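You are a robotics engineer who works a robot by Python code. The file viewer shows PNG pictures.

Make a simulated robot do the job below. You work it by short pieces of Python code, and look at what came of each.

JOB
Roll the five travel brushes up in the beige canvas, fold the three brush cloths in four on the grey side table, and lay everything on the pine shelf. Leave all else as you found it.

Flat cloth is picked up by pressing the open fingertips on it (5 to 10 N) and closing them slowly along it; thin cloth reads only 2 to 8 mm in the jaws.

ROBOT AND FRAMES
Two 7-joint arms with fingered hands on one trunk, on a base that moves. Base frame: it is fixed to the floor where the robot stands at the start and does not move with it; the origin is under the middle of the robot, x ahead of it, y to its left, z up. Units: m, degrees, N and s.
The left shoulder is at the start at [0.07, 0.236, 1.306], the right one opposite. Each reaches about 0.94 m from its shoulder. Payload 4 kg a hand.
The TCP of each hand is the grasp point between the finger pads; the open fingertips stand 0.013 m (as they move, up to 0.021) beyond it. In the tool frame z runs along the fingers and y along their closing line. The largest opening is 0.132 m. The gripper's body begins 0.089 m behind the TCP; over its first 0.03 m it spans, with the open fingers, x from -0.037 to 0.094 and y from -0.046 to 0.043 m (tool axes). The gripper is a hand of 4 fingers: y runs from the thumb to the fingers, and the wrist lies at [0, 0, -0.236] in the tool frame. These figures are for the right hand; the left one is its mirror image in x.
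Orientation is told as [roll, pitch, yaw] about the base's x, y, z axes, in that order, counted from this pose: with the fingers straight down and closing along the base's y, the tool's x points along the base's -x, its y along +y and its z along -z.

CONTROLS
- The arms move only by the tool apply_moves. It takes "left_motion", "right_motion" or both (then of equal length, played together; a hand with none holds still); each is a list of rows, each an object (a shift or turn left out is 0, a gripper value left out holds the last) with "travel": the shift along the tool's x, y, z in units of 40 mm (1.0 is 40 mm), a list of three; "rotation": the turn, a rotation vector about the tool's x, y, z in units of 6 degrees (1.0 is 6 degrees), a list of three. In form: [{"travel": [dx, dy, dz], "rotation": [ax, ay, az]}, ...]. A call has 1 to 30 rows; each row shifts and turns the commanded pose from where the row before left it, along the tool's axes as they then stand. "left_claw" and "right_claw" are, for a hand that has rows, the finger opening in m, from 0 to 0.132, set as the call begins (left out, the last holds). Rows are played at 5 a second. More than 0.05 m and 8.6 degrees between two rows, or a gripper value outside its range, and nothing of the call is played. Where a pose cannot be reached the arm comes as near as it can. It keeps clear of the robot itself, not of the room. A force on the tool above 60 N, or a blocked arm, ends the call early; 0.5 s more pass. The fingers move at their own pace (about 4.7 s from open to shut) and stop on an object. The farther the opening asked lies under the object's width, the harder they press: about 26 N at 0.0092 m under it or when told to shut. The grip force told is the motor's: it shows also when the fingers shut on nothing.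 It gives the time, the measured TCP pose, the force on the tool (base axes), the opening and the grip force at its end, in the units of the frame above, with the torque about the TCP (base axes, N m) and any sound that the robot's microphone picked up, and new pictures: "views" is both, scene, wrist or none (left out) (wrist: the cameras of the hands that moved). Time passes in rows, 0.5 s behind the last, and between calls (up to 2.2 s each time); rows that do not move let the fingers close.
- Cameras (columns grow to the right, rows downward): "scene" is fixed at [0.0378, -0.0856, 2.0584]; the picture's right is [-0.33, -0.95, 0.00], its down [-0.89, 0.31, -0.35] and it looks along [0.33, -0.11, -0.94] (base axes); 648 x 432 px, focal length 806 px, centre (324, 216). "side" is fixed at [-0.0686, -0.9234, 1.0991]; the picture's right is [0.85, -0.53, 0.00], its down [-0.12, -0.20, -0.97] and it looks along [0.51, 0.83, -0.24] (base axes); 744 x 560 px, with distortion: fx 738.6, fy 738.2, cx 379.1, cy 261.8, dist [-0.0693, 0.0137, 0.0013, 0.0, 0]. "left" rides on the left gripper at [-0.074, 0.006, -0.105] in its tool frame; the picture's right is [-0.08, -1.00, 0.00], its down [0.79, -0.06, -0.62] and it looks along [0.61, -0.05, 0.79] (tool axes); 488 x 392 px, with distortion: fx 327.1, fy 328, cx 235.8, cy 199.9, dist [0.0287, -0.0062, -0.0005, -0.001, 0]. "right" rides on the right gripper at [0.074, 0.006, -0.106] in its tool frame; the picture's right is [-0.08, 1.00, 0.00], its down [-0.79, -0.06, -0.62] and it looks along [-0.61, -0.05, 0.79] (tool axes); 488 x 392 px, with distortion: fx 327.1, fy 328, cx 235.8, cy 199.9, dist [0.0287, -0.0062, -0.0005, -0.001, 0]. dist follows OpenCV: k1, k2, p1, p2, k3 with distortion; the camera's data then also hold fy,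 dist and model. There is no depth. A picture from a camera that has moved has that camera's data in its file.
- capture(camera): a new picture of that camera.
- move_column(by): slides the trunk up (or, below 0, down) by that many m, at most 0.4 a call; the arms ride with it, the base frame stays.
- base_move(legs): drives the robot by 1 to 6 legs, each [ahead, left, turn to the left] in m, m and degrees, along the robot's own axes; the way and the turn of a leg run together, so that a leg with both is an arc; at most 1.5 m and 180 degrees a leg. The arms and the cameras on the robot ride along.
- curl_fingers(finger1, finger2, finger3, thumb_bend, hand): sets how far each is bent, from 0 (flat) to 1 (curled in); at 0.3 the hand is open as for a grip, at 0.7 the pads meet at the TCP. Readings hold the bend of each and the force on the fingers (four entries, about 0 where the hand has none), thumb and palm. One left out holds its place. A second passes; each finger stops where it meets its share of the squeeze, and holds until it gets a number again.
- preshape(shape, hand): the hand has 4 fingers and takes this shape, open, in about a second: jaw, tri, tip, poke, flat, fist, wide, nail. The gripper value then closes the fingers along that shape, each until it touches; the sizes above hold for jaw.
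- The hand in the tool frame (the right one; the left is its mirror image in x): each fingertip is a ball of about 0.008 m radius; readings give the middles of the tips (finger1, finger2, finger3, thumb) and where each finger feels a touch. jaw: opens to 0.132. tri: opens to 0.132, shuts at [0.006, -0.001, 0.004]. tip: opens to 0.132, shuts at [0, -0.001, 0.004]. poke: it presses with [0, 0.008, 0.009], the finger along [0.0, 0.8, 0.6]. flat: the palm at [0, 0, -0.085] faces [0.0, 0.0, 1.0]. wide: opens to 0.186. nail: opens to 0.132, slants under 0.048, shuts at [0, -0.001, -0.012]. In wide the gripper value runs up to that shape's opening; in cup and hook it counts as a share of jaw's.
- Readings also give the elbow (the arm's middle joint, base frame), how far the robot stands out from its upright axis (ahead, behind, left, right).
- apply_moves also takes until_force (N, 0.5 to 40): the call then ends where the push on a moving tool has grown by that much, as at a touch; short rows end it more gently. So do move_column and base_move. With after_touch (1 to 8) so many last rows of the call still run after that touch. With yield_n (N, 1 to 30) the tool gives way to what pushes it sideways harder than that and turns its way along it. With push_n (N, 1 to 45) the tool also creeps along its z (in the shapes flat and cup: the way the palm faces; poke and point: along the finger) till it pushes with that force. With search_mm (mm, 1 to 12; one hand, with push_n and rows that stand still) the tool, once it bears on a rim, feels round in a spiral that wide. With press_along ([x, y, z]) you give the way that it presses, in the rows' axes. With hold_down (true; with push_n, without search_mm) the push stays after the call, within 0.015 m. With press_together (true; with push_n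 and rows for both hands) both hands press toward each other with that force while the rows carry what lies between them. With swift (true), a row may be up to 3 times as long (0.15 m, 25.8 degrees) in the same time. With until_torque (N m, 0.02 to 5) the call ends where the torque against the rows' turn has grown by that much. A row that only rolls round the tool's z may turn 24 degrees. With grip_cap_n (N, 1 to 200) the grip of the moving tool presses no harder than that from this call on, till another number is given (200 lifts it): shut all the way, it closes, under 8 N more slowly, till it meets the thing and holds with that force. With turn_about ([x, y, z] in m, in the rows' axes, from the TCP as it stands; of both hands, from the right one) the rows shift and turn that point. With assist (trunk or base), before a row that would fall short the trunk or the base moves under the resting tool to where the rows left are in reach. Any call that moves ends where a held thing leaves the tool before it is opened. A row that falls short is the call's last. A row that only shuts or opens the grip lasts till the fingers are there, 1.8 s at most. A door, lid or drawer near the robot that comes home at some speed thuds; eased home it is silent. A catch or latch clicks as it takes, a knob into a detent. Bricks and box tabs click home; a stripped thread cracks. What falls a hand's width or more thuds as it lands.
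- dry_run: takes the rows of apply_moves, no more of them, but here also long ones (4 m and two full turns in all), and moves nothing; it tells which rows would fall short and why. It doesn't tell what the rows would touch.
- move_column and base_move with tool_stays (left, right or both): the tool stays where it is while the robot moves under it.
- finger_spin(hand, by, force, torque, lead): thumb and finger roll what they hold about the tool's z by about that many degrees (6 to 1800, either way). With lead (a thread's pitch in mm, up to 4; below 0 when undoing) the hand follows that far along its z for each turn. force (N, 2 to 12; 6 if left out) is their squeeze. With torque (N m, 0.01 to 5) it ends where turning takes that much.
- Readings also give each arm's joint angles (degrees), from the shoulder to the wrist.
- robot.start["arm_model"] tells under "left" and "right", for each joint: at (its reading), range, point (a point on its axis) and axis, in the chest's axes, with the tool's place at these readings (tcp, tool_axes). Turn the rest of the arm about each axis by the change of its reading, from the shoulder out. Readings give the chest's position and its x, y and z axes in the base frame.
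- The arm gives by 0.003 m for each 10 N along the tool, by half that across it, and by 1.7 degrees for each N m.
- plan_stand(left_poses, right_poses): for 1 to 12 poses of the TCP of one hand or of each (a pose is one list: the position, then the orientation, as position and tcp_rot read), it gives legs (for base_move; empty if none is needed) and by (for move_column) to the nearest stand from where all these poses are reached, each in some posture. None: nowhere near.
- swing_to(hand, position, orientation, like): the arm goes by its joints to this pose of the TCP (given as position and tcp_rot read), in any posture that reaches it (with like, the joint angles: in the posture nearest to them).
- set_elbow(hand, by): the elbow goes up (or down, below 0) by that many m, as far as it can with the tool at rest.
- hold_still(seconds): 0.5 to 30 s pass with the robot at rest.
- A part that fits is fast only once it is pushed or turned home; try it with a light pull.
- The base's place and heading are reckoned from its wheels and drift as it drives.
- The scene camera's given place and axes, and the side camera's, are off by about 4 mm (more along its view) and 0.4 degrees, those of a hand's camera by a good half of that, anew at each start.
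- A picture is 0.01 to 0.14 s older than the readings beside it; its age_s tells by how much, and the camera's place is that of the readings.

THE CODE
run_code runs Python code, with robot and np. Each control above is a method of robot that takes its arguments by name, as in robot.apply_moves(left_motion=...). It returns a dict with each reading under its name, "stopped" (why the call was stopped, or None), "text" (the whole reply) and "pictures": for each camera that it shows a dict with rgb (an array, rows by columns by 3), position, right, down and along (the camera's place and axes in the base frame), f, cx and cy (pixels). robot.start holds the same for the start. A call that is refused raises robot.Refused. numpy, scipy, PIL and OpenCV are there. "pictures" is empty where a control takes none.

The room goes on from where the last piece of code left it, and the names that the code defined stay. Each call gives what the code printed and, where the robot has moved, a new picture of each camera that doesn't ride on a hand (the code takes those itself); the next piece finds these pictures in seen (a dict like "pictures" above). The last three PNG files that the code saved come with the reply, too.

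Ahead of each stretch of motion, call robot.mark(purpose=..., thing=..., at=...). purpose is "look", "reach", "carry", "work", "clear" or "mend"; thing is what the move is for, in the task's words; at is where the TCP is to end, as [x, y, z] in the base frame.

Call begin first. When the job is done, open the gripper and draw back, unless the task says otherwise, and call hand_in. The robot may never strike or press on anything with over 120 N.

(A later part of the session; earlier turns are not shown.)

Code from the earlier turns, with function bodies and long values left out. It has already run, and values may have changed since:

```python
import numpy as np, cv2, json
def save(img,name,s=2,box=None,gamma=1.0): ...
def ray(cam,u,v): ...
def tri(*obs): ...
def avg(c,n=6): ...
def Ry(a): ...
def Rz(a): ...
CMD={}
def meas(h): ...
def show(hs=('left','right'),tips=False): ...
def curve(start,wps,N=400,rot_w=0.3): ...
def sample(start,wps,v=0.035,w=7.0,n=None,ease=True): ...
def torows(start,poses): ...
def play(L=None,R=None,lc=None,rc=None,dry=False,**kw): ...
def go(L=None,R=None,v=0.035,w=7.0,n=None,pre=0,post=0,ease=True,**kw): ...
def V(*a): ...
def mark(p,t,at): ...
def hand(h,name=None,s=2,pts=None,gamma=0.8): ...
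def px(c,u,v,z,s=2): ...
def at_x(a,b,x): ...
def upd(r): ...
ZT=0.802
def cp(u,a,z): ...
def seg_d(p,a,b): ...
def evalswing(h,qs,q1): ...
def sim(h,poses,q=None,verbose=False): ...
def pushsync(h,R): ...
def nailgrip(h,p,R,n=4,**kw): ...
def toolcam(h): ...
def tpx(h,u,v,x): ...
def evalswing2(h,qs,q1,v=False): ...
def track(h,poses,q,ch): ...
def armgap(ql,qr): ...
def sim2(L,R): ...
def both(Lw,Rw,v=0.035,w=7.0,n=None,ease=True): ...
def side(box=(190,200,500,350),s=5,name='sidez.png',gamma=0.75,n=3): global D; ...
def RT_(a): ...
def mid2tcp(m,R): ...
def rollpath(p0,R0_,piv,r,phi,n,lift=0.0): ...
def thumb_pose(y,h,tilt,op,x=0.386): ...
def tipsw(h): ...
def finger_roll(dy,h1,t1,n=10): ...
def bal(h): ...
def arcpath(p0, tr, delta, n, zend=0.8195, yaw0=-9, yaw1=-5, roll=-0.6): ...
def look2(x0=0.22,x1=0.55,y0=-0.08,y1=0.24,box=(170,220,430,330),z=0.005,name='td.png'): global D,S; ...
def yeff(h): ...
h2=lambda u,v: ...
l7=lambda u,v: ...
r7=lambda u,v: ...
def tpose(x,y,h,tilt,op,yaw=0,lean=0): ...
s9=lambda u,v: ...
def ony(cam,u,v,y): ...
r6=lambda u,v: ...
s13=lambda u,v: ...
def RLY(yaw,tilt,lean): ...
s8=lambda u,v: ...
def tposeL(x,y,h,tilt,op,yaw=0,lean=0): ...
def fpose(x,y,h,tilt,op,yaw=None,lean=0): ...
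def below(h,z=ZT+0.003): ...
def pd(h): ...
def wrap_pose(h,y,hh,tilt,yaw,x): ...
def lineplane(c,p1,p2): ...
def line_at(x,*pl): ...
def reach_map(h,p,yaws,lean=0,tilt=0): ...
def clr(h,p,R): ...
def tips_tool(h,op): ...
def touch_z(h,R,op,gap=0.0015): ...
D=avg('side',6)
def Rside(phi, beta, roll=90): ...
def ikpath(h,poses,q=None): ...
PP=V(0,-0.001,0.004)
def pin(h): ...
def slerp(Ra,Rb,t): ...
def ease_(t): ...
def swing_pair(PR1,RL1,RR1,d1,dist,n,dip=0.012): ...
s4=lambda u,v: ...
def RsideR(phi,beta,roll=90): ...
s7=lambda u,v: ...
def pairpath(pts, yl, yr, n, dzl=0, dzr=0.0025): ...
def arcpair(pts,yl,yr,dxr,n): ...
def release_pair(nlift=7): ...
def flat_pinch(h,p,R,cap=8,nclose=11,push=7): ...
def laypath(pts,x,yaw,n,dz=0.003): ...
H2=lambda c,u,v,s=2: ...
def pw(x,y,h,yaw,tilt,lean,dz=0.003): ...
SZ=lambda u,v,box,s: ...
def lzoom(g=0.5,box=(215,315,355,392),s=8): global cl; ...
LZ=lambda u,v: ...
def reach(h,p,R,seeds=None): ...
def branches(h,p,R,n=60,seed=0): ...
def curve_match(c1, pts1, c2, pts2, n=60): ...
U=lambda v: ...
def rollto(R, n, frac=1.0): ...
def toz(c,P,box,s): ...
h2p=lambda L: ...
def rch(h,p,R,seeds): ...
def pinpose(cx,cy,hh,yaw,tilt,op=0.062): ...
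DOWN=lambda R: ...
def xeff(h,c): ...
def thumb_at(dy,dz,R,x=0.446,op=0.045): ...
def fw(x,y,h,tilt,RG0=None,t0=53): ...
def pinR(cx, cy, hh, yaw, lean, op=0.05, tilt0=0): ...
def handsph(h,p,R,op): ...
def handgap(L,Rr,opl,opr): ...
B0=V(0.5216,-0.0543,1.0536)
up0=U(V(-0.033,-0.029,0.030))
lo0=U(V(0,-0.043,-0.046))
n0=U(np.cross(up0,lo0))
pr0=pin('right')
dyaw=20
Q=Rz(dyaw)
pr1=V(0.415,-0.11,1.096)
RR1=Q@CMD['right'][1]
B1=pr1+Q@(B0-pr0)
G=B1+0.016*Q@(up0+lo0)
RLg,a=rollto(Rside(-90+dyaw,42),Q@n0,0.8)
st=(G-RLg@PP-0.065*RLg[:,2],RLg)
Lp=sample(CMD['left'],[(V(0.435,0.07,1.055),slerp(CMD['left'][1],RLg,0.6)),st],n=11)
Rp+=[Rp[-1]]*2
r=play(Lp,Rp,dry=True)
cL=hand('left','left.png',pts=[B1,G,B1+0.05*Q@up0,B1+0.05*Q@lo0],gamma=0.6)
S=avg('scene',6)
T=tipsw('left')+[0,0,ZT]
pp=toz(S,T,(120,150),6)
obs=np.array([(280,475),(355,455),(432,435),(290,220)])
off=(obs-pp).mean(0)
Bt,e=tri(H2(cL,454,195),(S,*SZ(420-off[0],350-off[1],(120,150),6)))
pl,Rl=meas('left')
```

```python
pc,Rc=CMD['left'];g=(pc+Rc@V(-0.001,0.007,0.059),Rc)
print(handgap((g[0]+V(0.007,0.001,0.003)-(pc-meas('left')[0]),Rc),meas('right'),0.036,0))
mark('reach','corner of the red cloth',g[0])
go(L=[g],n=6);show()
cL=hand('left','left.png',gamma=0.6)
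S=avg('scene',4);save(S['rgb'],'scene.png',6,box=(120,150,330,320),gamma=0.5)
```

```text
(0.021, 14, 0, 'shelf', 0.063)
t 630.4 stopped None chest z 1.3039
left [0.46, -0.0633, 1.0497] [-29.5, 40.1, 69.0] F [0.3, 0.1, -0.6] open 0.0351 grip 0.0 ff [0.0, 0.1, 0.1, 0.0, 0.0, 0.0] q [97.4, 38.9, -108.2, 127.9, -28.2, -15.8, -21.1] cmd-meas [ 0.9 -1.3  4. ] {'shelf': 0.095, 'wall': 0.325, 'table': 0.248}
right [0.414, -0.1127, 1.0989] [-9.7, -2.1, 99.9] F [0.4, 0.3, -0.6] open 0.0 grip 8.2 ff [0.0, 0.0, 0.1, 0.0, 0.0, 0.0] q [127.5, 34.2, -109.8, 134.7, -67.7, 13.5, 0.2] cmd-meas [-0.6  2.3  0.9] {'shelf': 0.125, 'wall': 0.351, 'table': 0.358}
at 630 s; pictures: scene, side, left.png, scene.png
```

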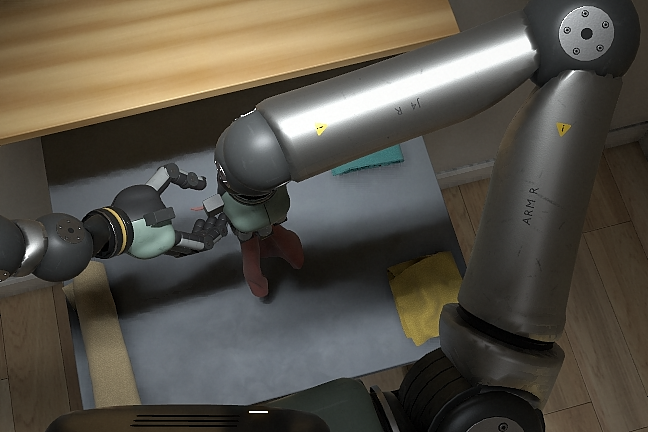

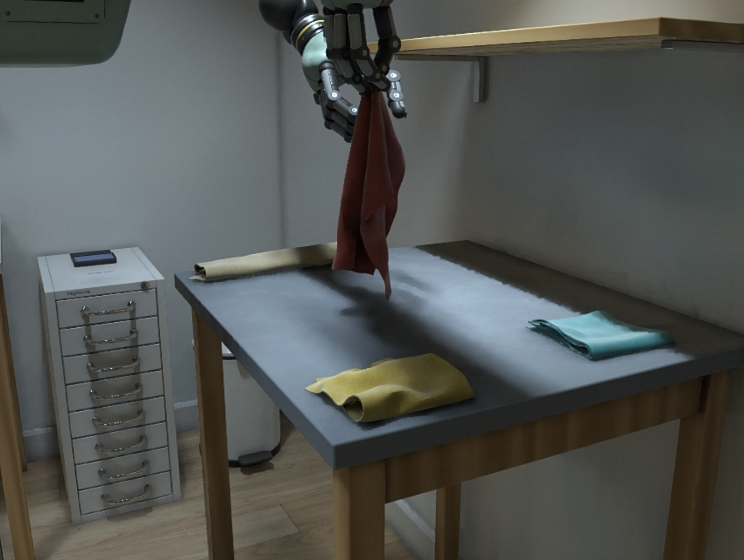

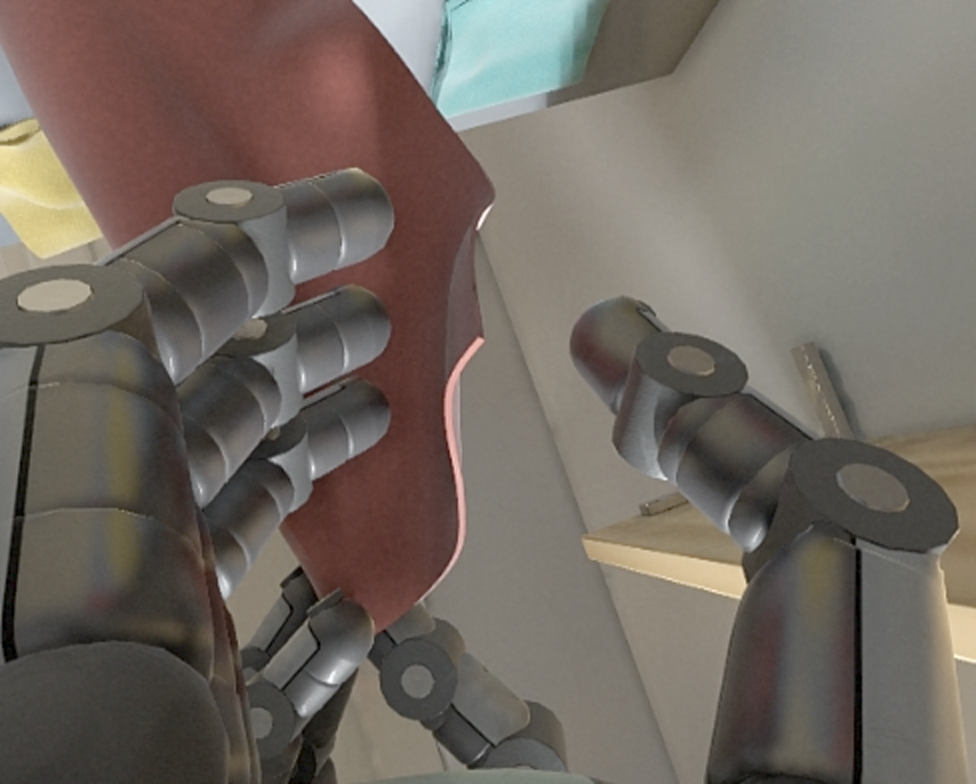

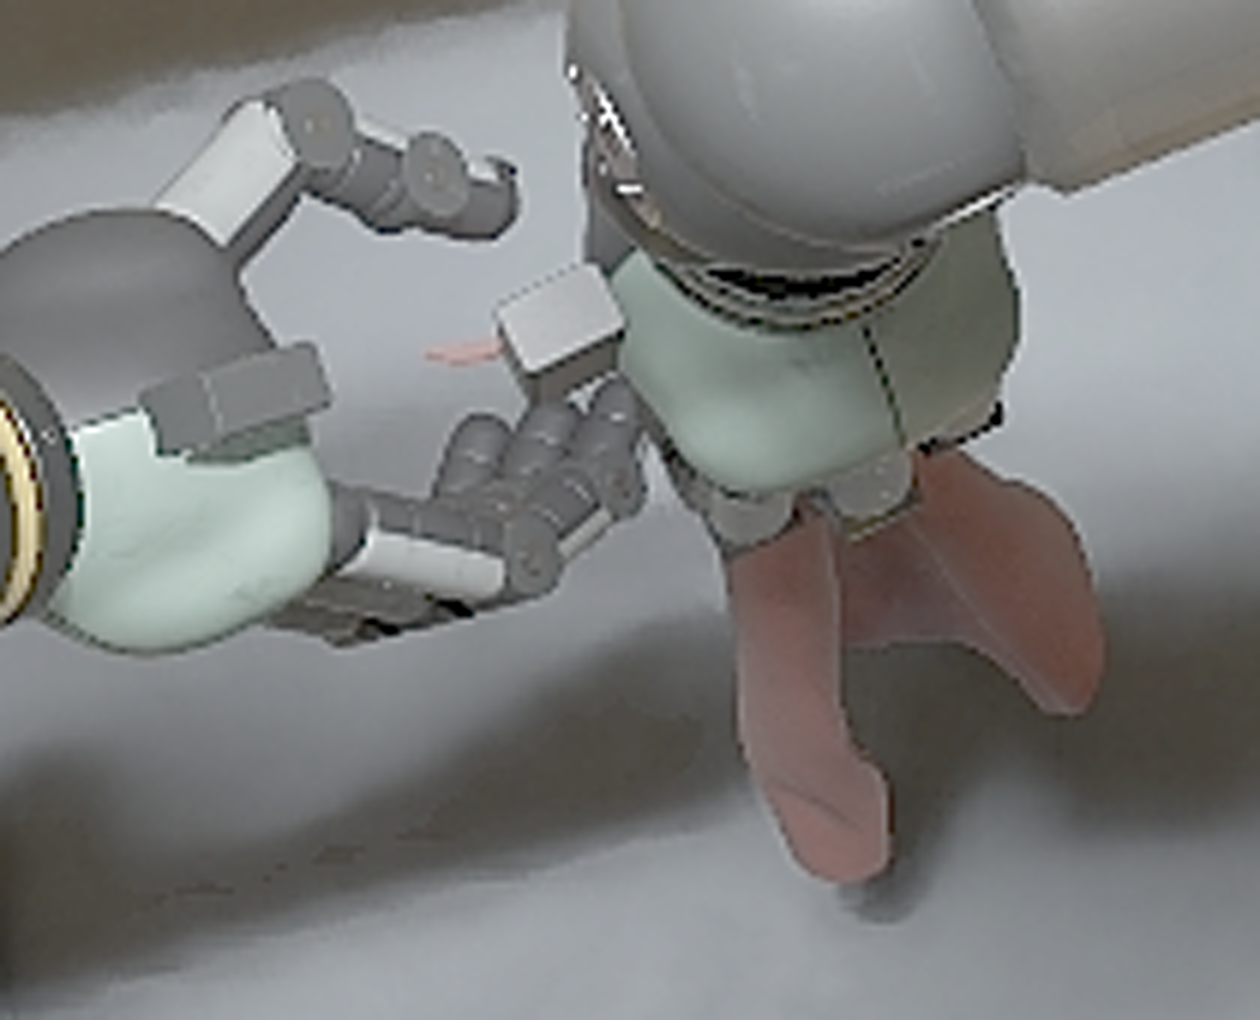

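```python
mark('work','corner of the red cloth',CMD['left'][0])
pc,Rc=CMD['left'];g=(pc+Rc@V(0,0.002,0),Rc)
play(L=[g]*7,lc=0,grip_cap_n=8);show(['left'],True)
cL=hand('left','left.png',gamma=0.6)
S=avg('scene',4);save(S['rgb'],'scene.png',6,box=(120,150,330,320),gamma=0.5)
```

```text
t 632.3 stopped None chest z 1.3039
left [0.4581, -0.0628, 1.0491] [-29.5, 40.1, 69.0] F [0.3, 0.7, -0.1] open 0.0 grip 0.0 ff [0.0, 0.0, 0.0, 0.0, 0.0, 0.1] q [97.3, 39.1, -108.3, 128.3, -28.1, -16.2, -21.1] cmd-meas [ 0.9 -1.8  3.9] {'shelf': 0.097, 'wall': 0.327, 'table': 0.248}
   tips [[-0.023, 0.0026, 0.006], [-0.0002, 0.0097, 0.0053], [0.0227, 0.0034, 0.0058], [0.001, -0.0078, 0.0037]] bend [0.72, 0.69, 0.71, 0.7]
at 634 s; pictures: scene, side, left.png, scene.png
```

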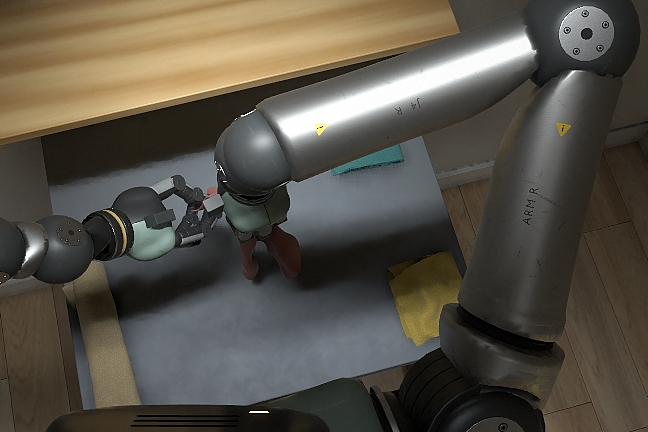

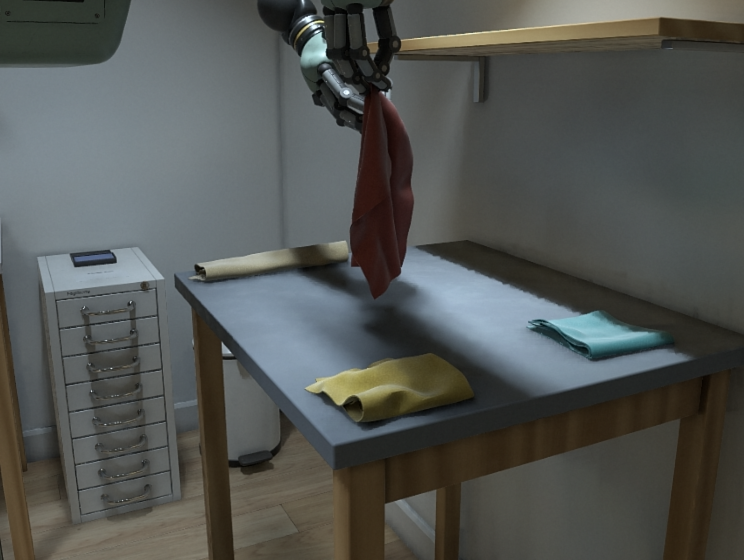

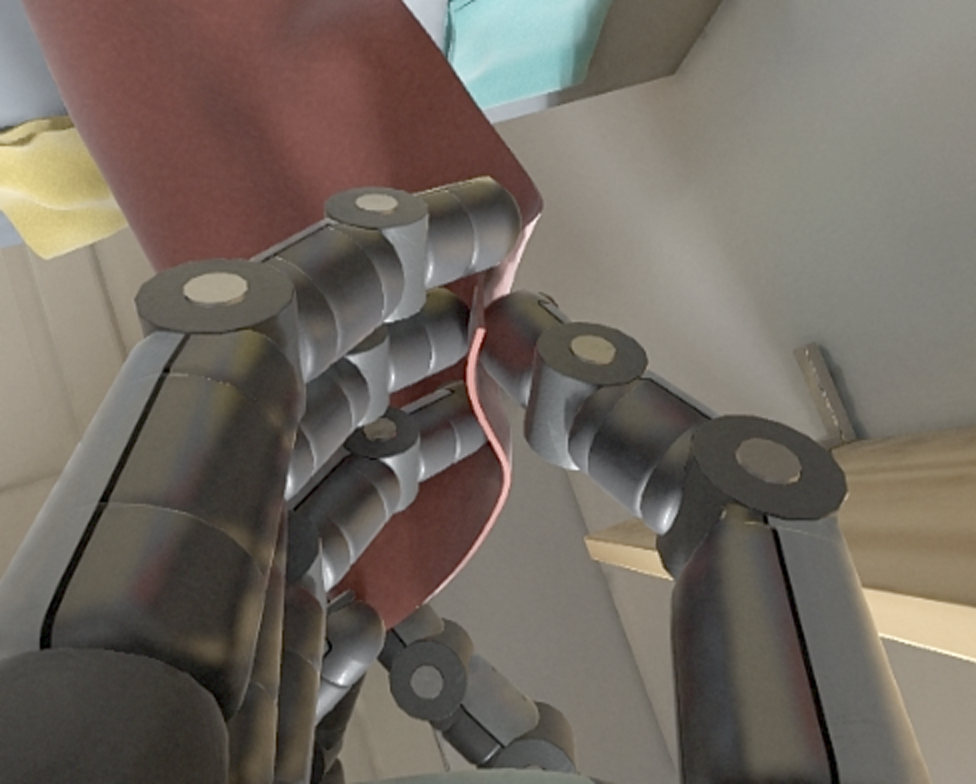

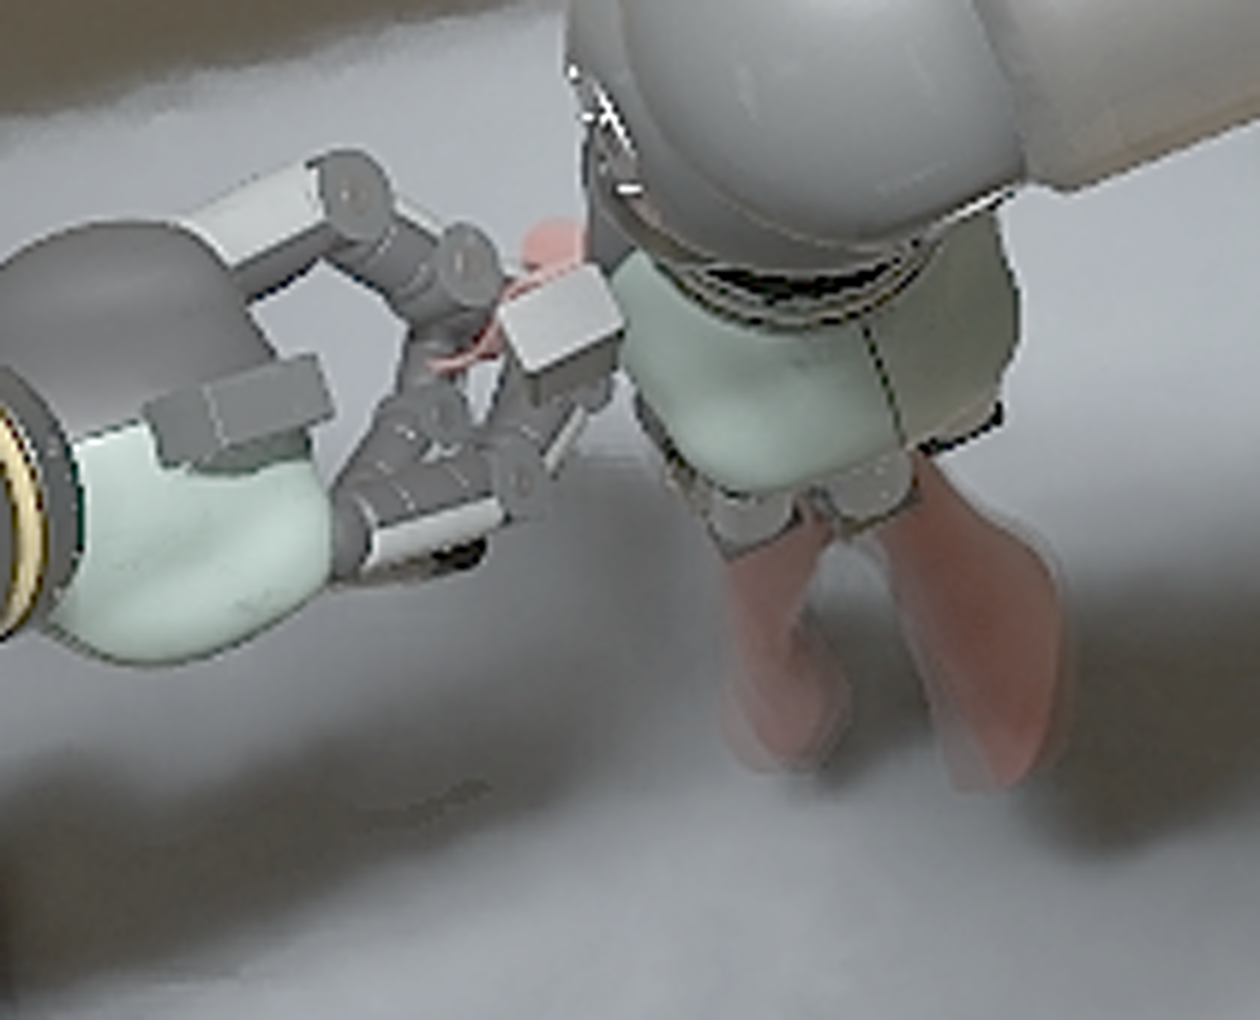

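```python
RLh=RLY(90,0,4);pl1=V(0.435,-0.02,1.122)
Lp=sample(CMD['left'],[(V(0.455,-0.05,1.085),slerp(CMD['left'][1],RLh,0.25)),(pl1-RLh@PP,RLh)],n=12)
RRs=RsideR(80,22);p0,Rr=CMD['right']
Rp=[CMD['right']]*1+sample(CMD['right'],[(p0+V(0.002,-0.012,0.016),slerp(Rr,RRs,0.06)),(V(0.432,-0.19,1.085),slerp(Rr,RRs,0.4)),(V(0.425,-0.195,0.965),RRs)],n=15)
Lp=[CMD['left']]+Lp;Lp+=[Lp[-1]]*(len(Rp)-len(Lp))
print([handgap(a,b,0.0,0.03)[0] for a,b in zip(Lp,Rp)]);sim2(Lp,Rp)
r=play(Lp,Rp,dry=True)
```

```text
[0.022, 0.028, 0.038, 0.05, 0.066, 0.08, 0.091, 0.098, 0.106, 0.115, 0.124, 0.134, 0.144, 0.155, 0.166, 0.172]
gap 0.061 shelf 0.083 table 0.112 err 0.0 [ 125.    9. -104.  109.  -71.   26.   11.] [  90.   79. -132.  113.   -4.   37.  -41.]
every row is in reach
left fingertips at the last pose, as now bent (base frame): [[0.436, 0.005, 1.12], [0.423, -0.018, 1.115], [0.436, -0.041, 1.119], [0.439, -0.018, 1.119]]
right fingertips at the last pose, as now bent (base frame): [[0.429, -0.202, 0.941], [0.416, -0.188, 0.961], [0.432, -0.186, 0.984], [0.432, -0.194, 0.962]]
at 635 s; pictures: scene, side
```

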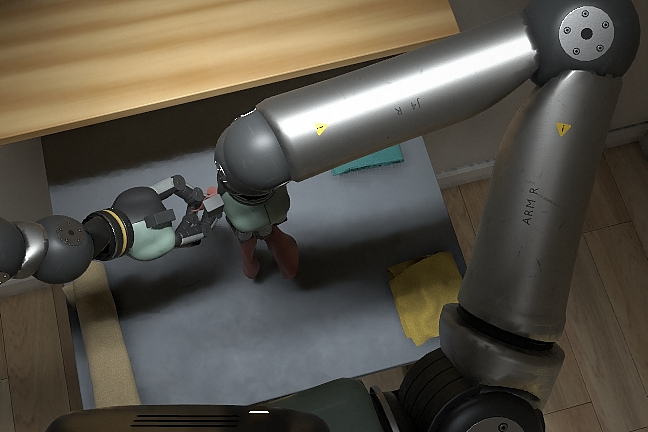

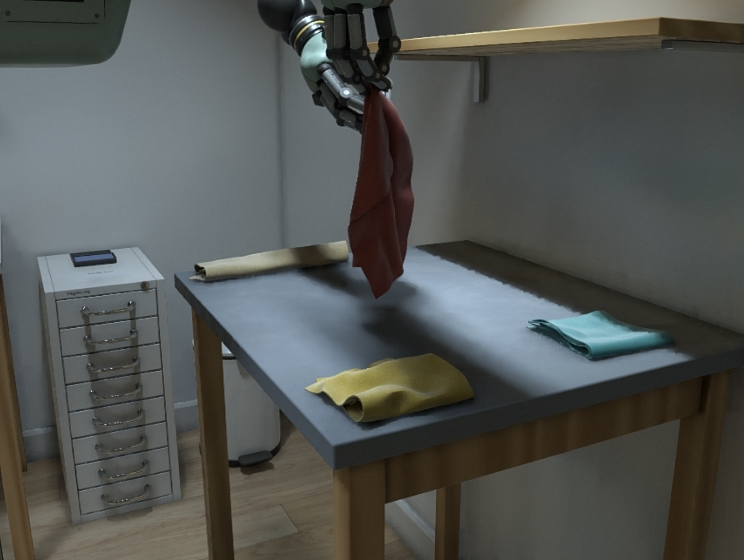

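```python
r=robot.capture(camera='left');print(r.get('left_grasp_force'),r.get('left_fingertips'))
if r.get('left_grasp_force') is None or r.get('left_grasp_force')>5:
    Lp2=[CMD['left']]*2+Lp;Rp2=[CMD['right']]*2+Rp
    mark('work','red cloth',Lp2[-1][0])
    play(Lp2,Rp2,rc=0.036);show(tips=True)
```

```text
None None
t 640.8 stopped None chest z 1.3042
left [0.4322, -0.0185, 1.1226] [-3.9, 0.5, 90.2] F [-0.2, 0.4, -0.8] open 0.0 grip 8.0 ff [0.1, 0.0, 0.1, 0.0, 0.0, 0.1] q [124.8, 10.1, -103.8, 111.6, -70.4, 25.0, 12.5] cmd-meas [ 1.5 -1.5  3.3] {'shelf': 0.114, 'wall': 0.33, 'table': 0.384}
   tips [[-0.023, -0.0042, 0.0032], [0.0001, 0.0106, 0.0072], [0.0231, -0.0042, 0.0026], [0.0004, -0.0047, 0.004]] bend [0.75, 0.68, 0.75, 0.7]
right [0.4251, -0.1963, 0.9639] [-0.2, -67.8, 80.2] F [0.0, 0.2, 0.3] open 0.0363 grip 0.0 ff [0.1, 0.0, 0.1, 0.0, 0.0, 0.0] q [83.5, 80.0, -123.3, 113.9, -7.3, 36.0, -42.1] cmd-meas [-0.1  1.3  1.1] {'shelf': 0.133, 'wall': 0.326, 'table': 0.113}
   tips [[0.0235, 0.0264, 0.0043], [0.0006, 0.0257, 0.005], [-0.0231, 0.0262, 0.0051], [0.0001, -0.0277, 0.0043]] bend [0.59, 0.59, 0.59, 0.59]
at 641 s; pictures: scene, side
```

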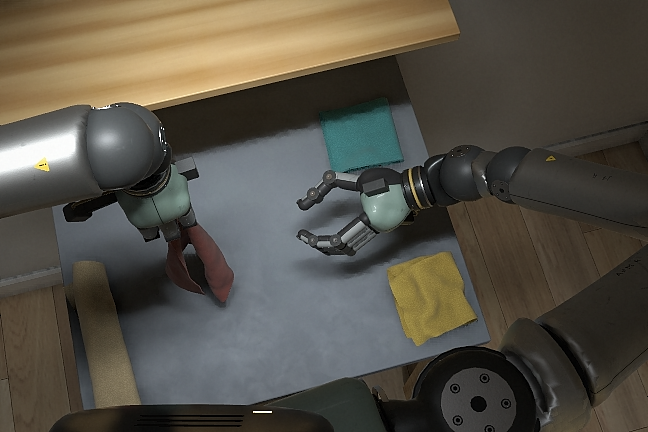

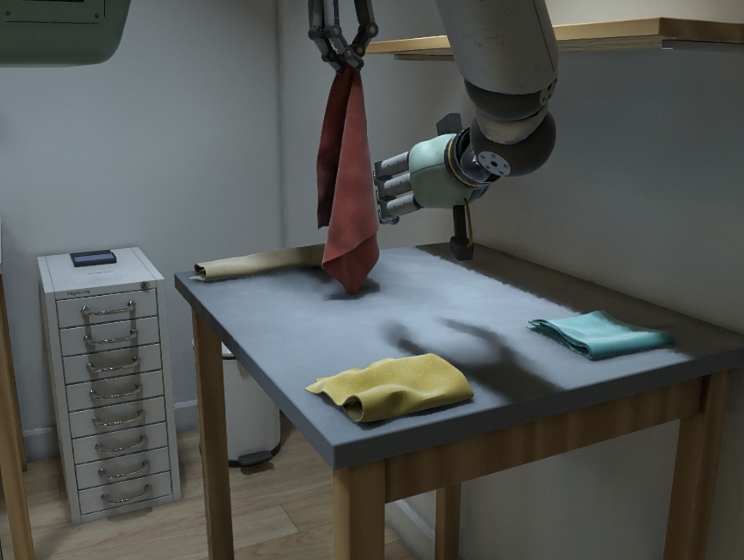

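```python
cR=hand('right','right.png',gamma=0.6)
side((250,30,450,310),4,gamma=0.55,n=6)
S=avg('scene',6);save(S['rgb'],'scene.png',6,box=(120,150,330,320),gamma=0.5)
```

```text
at 641 s; pictures: right.png, sidez.png, scene.png
```

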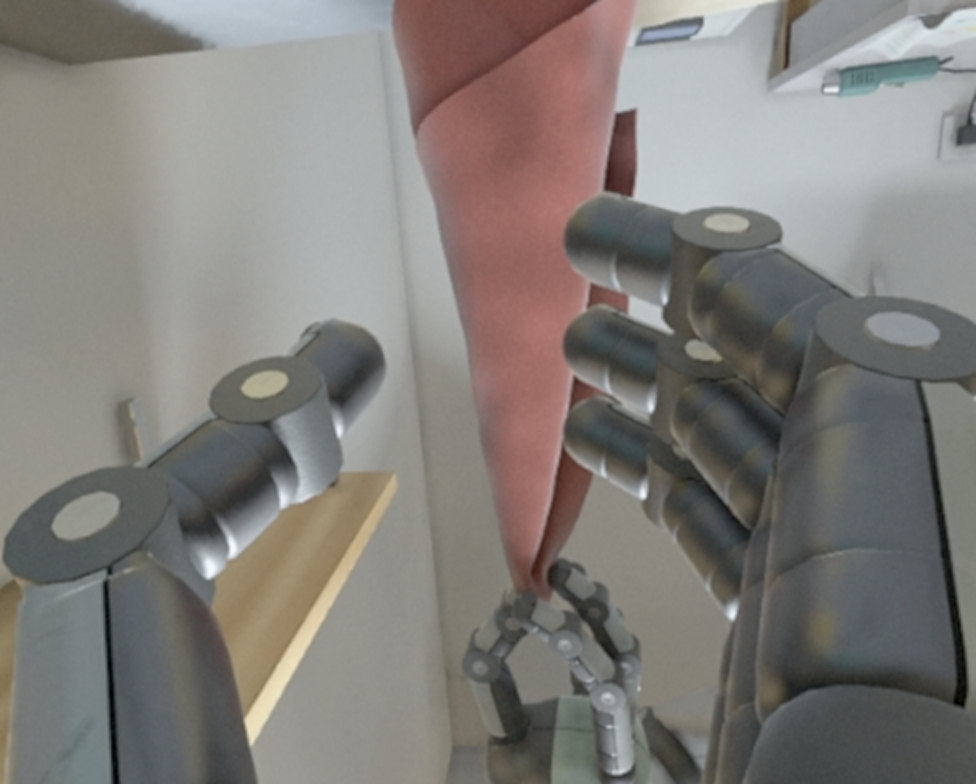

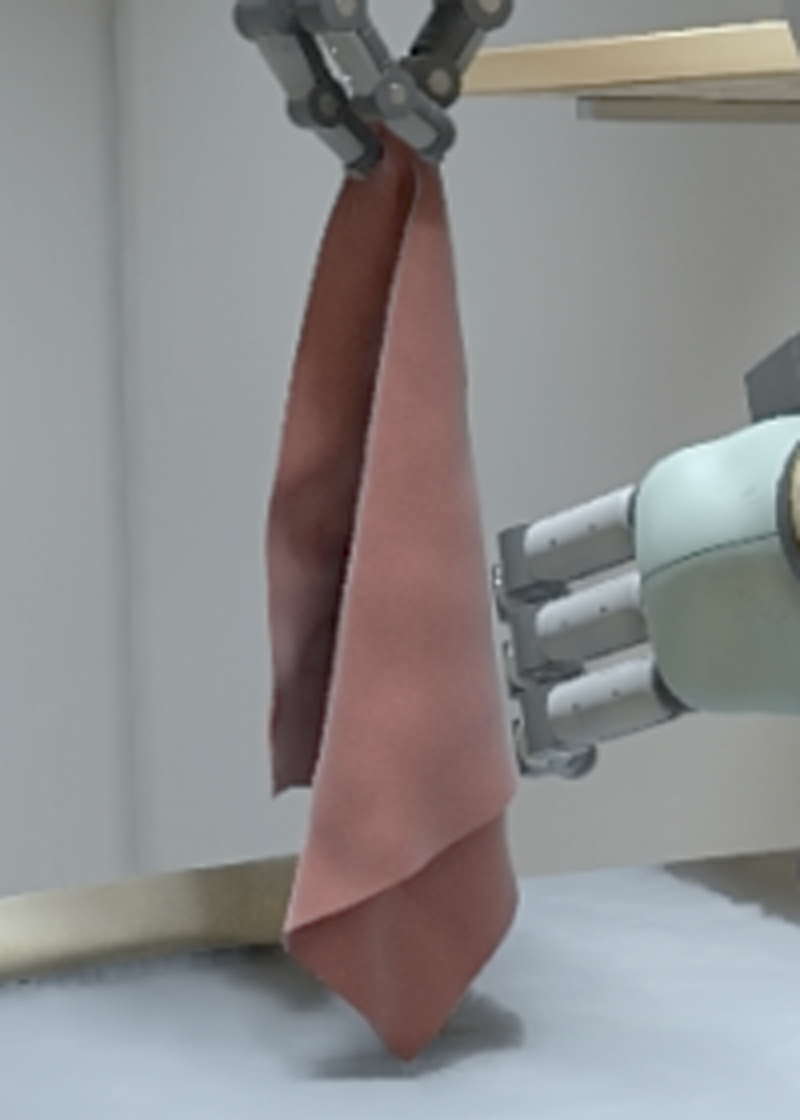

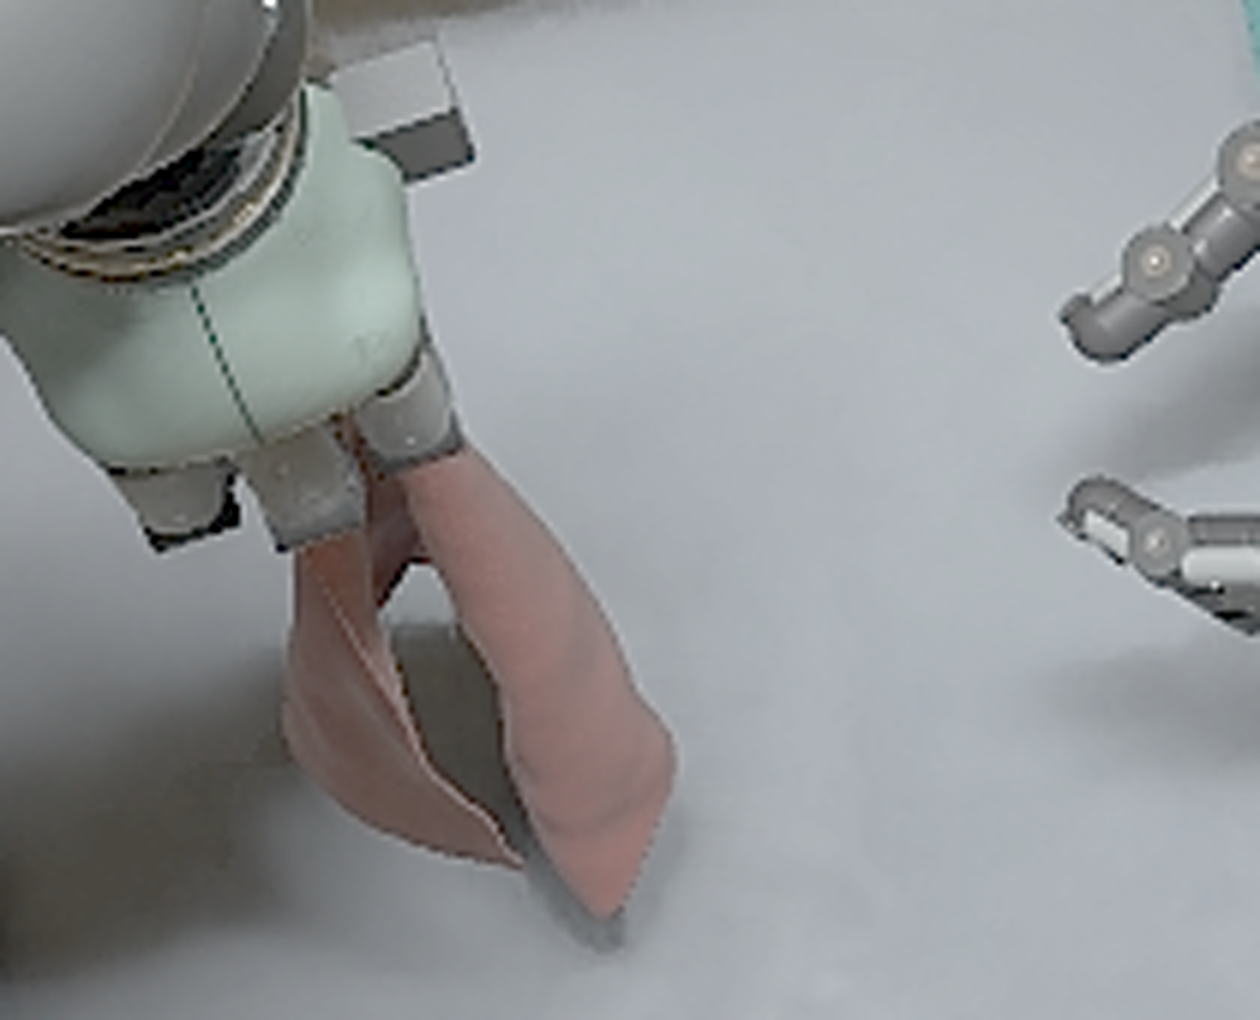

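```python
print(tri(H2(cR,415,130),(D,*SZ(515,795,(250,30),4))),cR['position'])
sdl=[SZ(u,v,(250,30),4) for u,v in [(515,795),(490,822),(440,850),(400,880),(340,912),(290,935)]]
_=curve_match(cR,h2p([(415,130),(440,100),(520,48),(598,0)]),D,sdl,n=100)
print('fold',tri((D,*SZ(288,935,(250,30),4)),(S,*SZ(560,835,(120,150),6))))
print('D',tri((D,*SZ(405,1060,(250,30),4)),(S,*SZ(610,915,(120,150),6))))
print('C',tri((D,*SZ(275,795,(250,30),4)),(S,*SZ(522,868,(120,150),6))))
for u,v in sdl:
    o,d=ray(D,u,v);print([((o+d*(y-o[1])/d[1]).round(3).tolist(),toz(S,o+d*(y-o[1])/d[1],(120,150),6)[0].tolist()) for y in (-0.07,-0.05,-0.03)])
```

```text
(array([ 0.4723, -0.0489,  0.9002]), [0.0022, 0.0022]) [ 0.3966 -0.3196  0.9355]
   (array([ 0.4723, -0.0489,  0.9002]), [0.0022, 0.0022])
   (array([ 0.4599, -0.0568,  0.894 ]), [0.0002, 0.0002])
   (array([ 0.4286, -0.0575,  0.8799]), [0.0001, 0.0001])
   (array([ 0.4009, -0.0582,  0.8686]), [0.0, 0.0])
fold (array([ 0.3984, -0.0282,  0.854 ]), [0.0068, 0.0068])
D (array([ 0.4109, -0.0418,  0.8034]), [0.017, 0.017])
C (array([ 0.3875, -0.0226,  0.9017]), [0.0022, 0.0022])
[([0.459, -0.07, 0.903], [625.0, 540.0]), ([0.471, -0.05, 0.898], [537.0, 526.0]), ([0.483, -0.03, 0.894], [451.0, 513.0])]
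[([0.448, -0.07, 0.894], [640.0, 586.0]), ([0.461, -0.05, 0.89], [553.0, 574.0]), ([0.473, -0.03, 0.885], [467.0, 561.0])]
[([0.428, -0.07, 0.887], [666.0, 667.0]), ([0.44, -0.05, 0.882], [580.0, 656.0]), ([0.452, -0.03, 0.877], [494.0, 645.0])]
[([0.413, -0.07, 0.878], [688.0, 733.0]), ([0.424, -0.05, 0.873], [602.0, 723.0]), ([0.435, -0.03, 0.868], [517.0, 713.0])]
[([0.389, -0.07, 0.87], [718.0, 826.0]), ([0.4, -0.05, 0.865], [632.0, 817.0]), ([0.411, -0.03, 0.859], [548.0, 809.0])]
[([0.37, -0.07, 0.864], [741.0, 900.0]), ([0.381, -0.05, 0.859], [657.0, 893.0]), ([0.391, -0.03, 0.853], [573.0, 886.0])]
at 641 s; pictures: none, as the robot has not moved
```

```python
RLh=RLY(0,0,4);pl1=V(0.445,-0.025,1.128)
Lp=sample(CMD['left'],[(pl1-RLh@PP,RLh)],n=15)
RRs=RsideR(98,22)
Rp=sample(CMD['right'],[(V(0.425,-0.135,0.945),RRs)],n=15)
print([handgap(a,b,0.0,0.036)[::4] for a,b in zip(Lp,Rp)][::3]);sim2(Lp,Rp)
r=play(Lp,Rp,dry=True)
if 'every row is in reach' in r['text']:
    mark('reach','second corner of the red cloth',Rp[-1][0])
    play(Lp,Rp);show()
```

```text
[(0.171, 0.073), (0.169, 0.073), (0.169, 0.079), (0.171, 0.086), (0.173, 0.078)]
gap 0.236 shelf 0.077 table 0.092 err 0.0 [ 133.    6. -114.  108.  -59.   31.  -77.] [  83.   63. -124.  104.  -11.   45.  -46.]
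every row is in reach
left fingertips at the last pose, as now bent (base frame): [[0.467, -0.026, 1.127], [0.444, -0.011, 1.122], [0.421, -0.026, 1.124], [0.444, -0.027, 1.125]]
right fingertips at the last pose, as now bent (base frame): [[0.4, -0.144, 0.921], [0.399, -0.136, 0.942], [0.398, -0.127, 0.963], [0.453, -0.129, 0.943]]
t 644.8 stopped None chest z 1.3058
left [0.4438, -0.0226, 1.1285] [-0.2, -4.1, 0.2] F [-0.7, 0.7, -0.7] open 0.0 grip 8.0 ff [0.0, 0.1, 0.0, 0.0, 0.0, 0.0] q [132.8, 6.9, -112.9, 110.2, -59.5, 29.9, -76.0] cmd-meas [ 0.9 -1.4  3.5] {'shelf': 0.079, 'wall': 0.269, 'table': 0.39}
right [0.4259, -0.1365, 0.9437] [0.6, -68.2, 97.1] F [0.2, 0.3, 0.0] open 0.0363 grip 0.1 ff [0.0, 0.0, 0.0, 0.0, 0.0, 0.1] q [82.4, 63.2, -122.4, 104.0, -11.3, 45.0, -46.2] cmd-meas [-0.9  1.5  1.3] {'shelf': 0.085, 'wall': 0.277, 'table': 0.092}
at 645 s; pictures: scene, side
```

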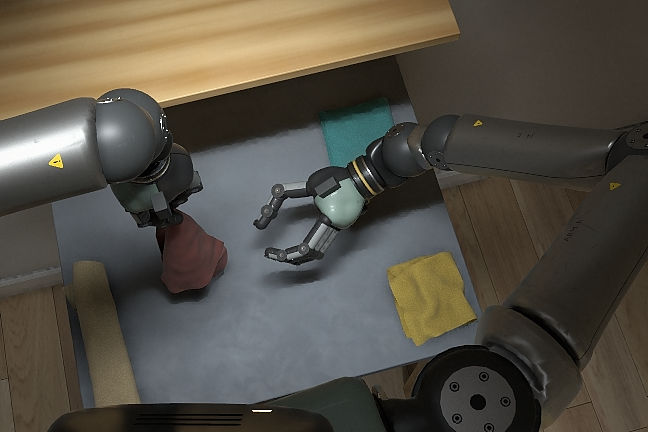

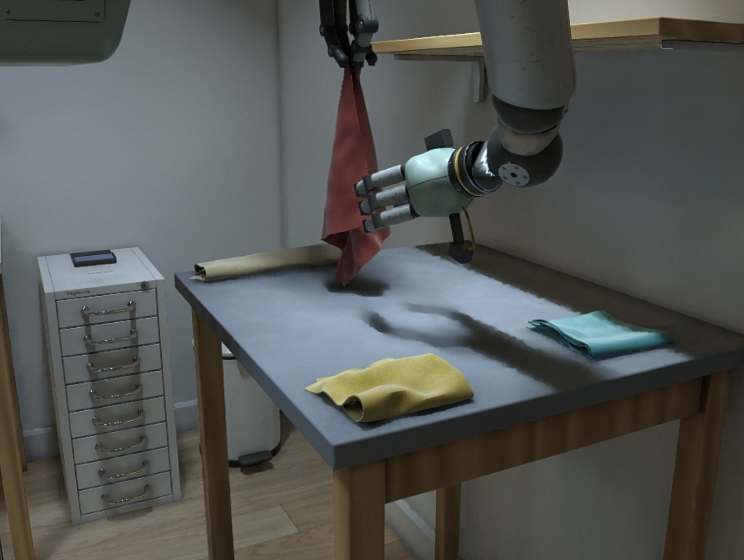

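```python
cR=hand('right','right.png',gamma=0.6)
side((250,30,450,310),4,gamma=0.55,n=6)
S=avg('scene',6);save(S['rgb'],'scene.png',6,box=(120,150,330,320),gamma=0.5)
```

```text
at 647 s; pictures: right.png, sidez.png, scene.png
```

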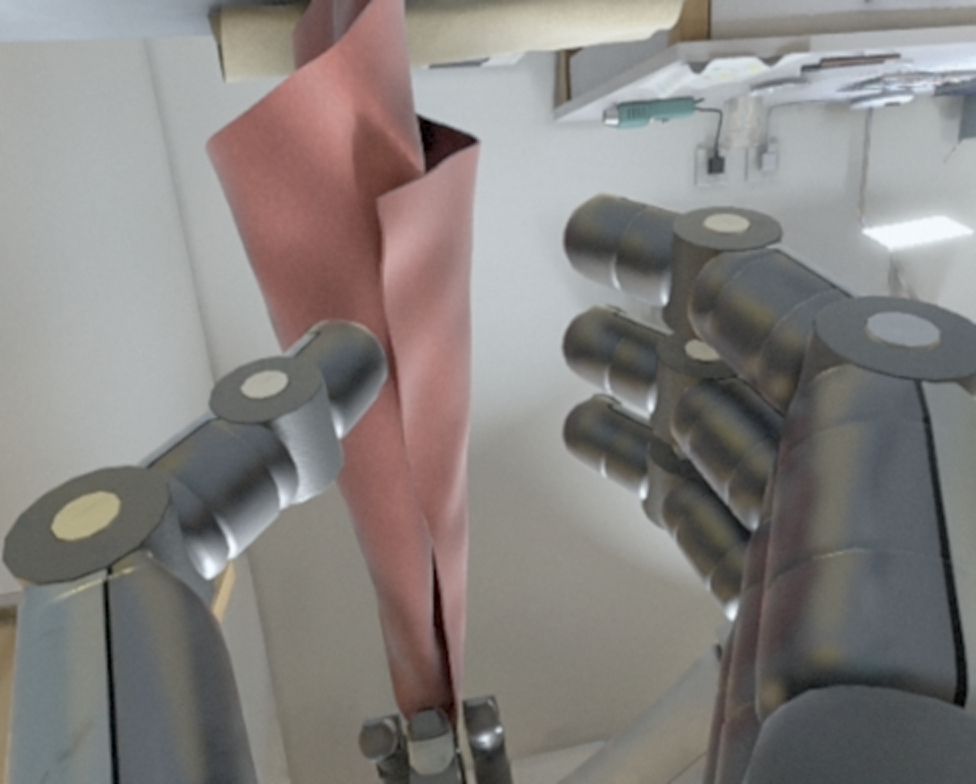

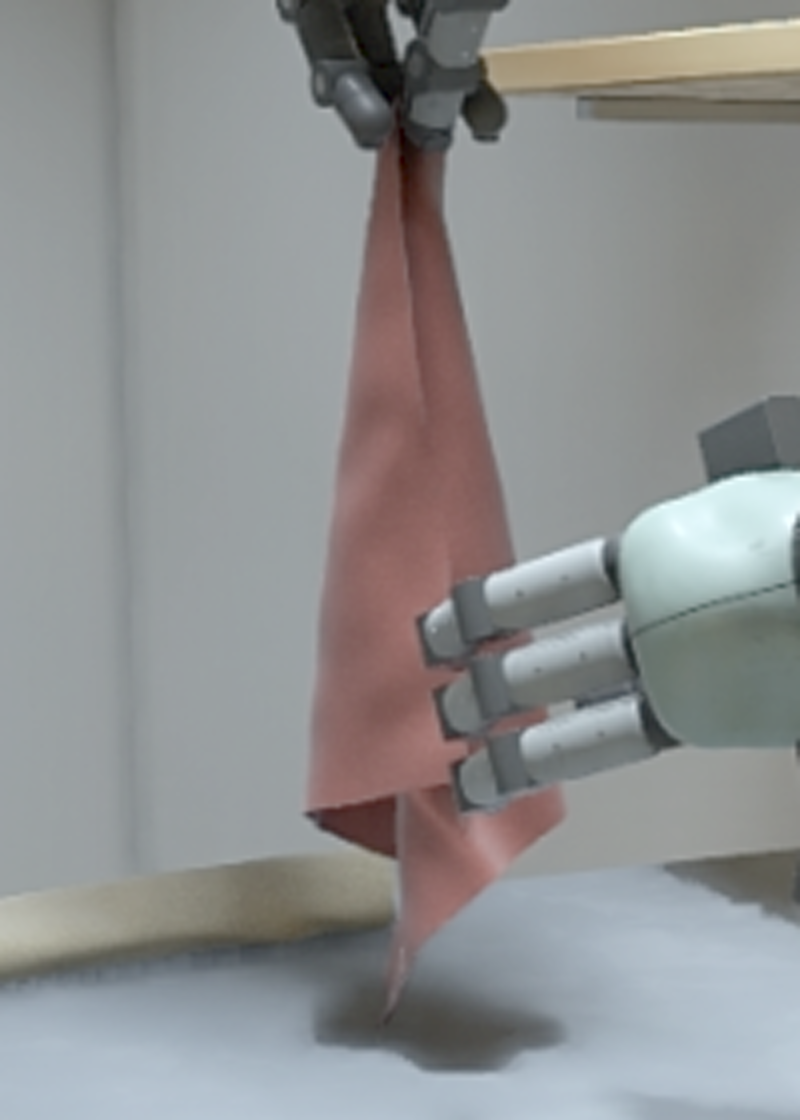

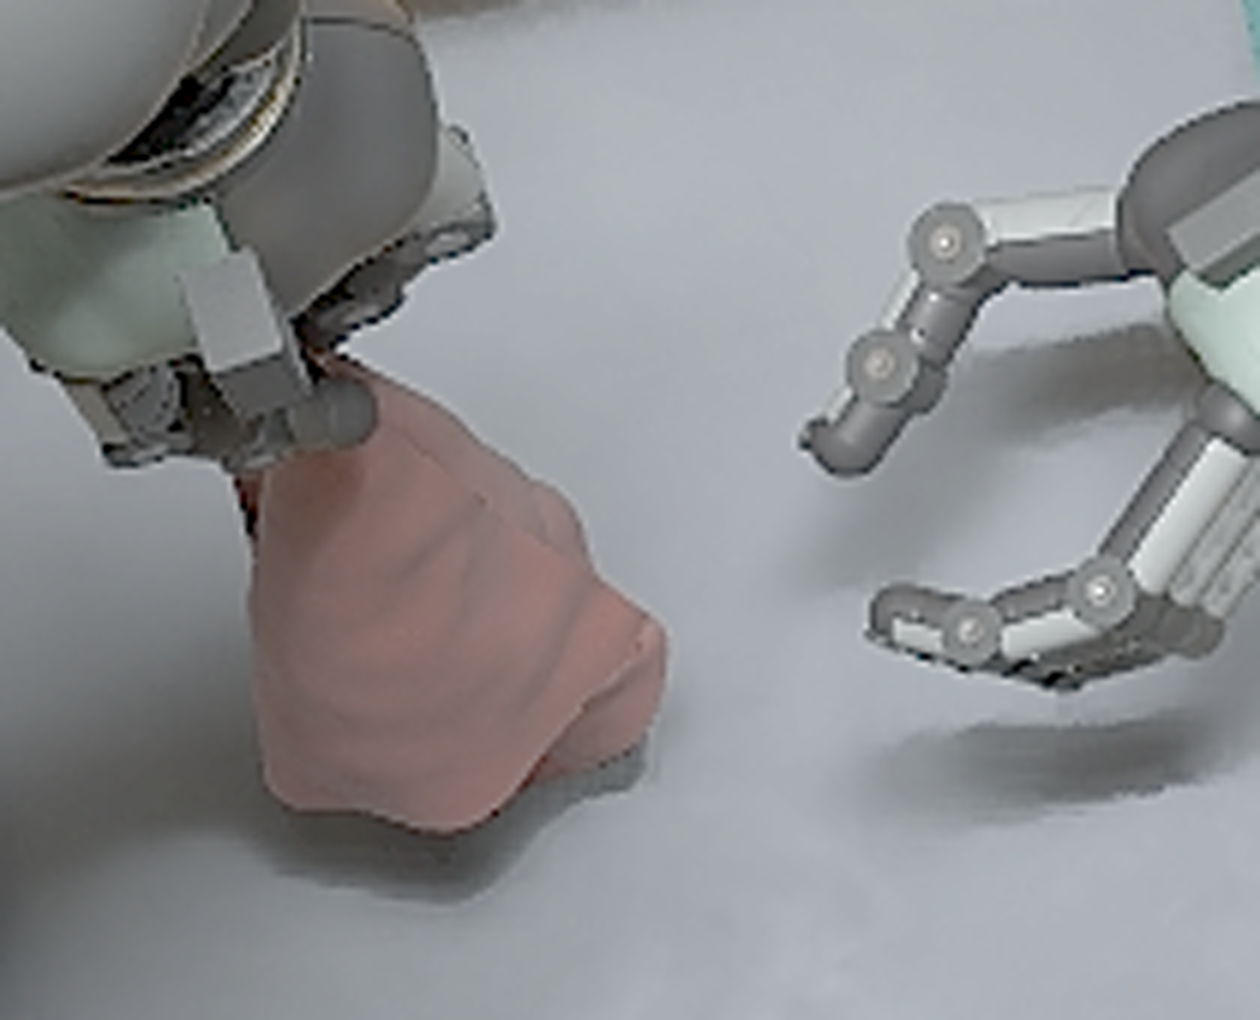

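```python
cR=avg('right',6);save(cR['rgb'],'right.png',7,box=(95,0,255,150),gamma=0.65)
S=avg('scene',12);save(S['rgb'],'scene.png',14,box=(150,200,240,300),gamma=0.6)
Z=lambda L:[SZ(u,v,(120,150),6) for u,v in L]
print('A',tri(H2(cR,378,197),(S,*Z([(650,620)])[0])))
lo_=curve_match(cR,h2p([(378,197),(400,186),(425,175),(455,153),(478,143)]),S,Z([(655,615),(640,645),(590,695),(530,770),(490,815),(450,832)]),n=150)
print();up_=curve_match(cR,h2p([(378,197),(382,260),(388,340),(405,460),(432,545)]),S,Z([(655,625),(595,570),(480,497),(400,430)]),n=150)
print(pin('left'))
```

```text
A (array([ 0.438 , -0.07  ,  0.9087]), [0.0036, 0.0036])
   (array([ 0.4383, -0.0716,  0.9088]), [0.0032, 0.0032])
   (array([ 0.435 , -0.0711,  0.9074]), [0.0, 0.0])
   (array([ 0.4275, -0.0609,  0.9045]), [0.0, 0.0])
   (array([ 0.4164, -0.0391,  0.8975]), [0.0, 0.0])
   (array([ 0.4069, -0.0229,  0.8936]), [0.0, 0.0])

   (array([ 0.4415, -0.0657,  0.9097]), [0.0, 0.0])
   (array([ 0.4424, -0.0623,  0.9273]), [0.0001, 0.0001])
   (array([ 0.4437, -0.0552,  0.9525]), [0.0, 0.0])
   (array([ 0.4428, -0.0442,  0.9975]), [0.0, 0.0])
   (array([ 0.4364, -0.0409,  1.0335]), [0.0001, 0.0001])
[ 0.445 -0.025  1.128]
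at 647 s; pictures: right.png, scene.png
```

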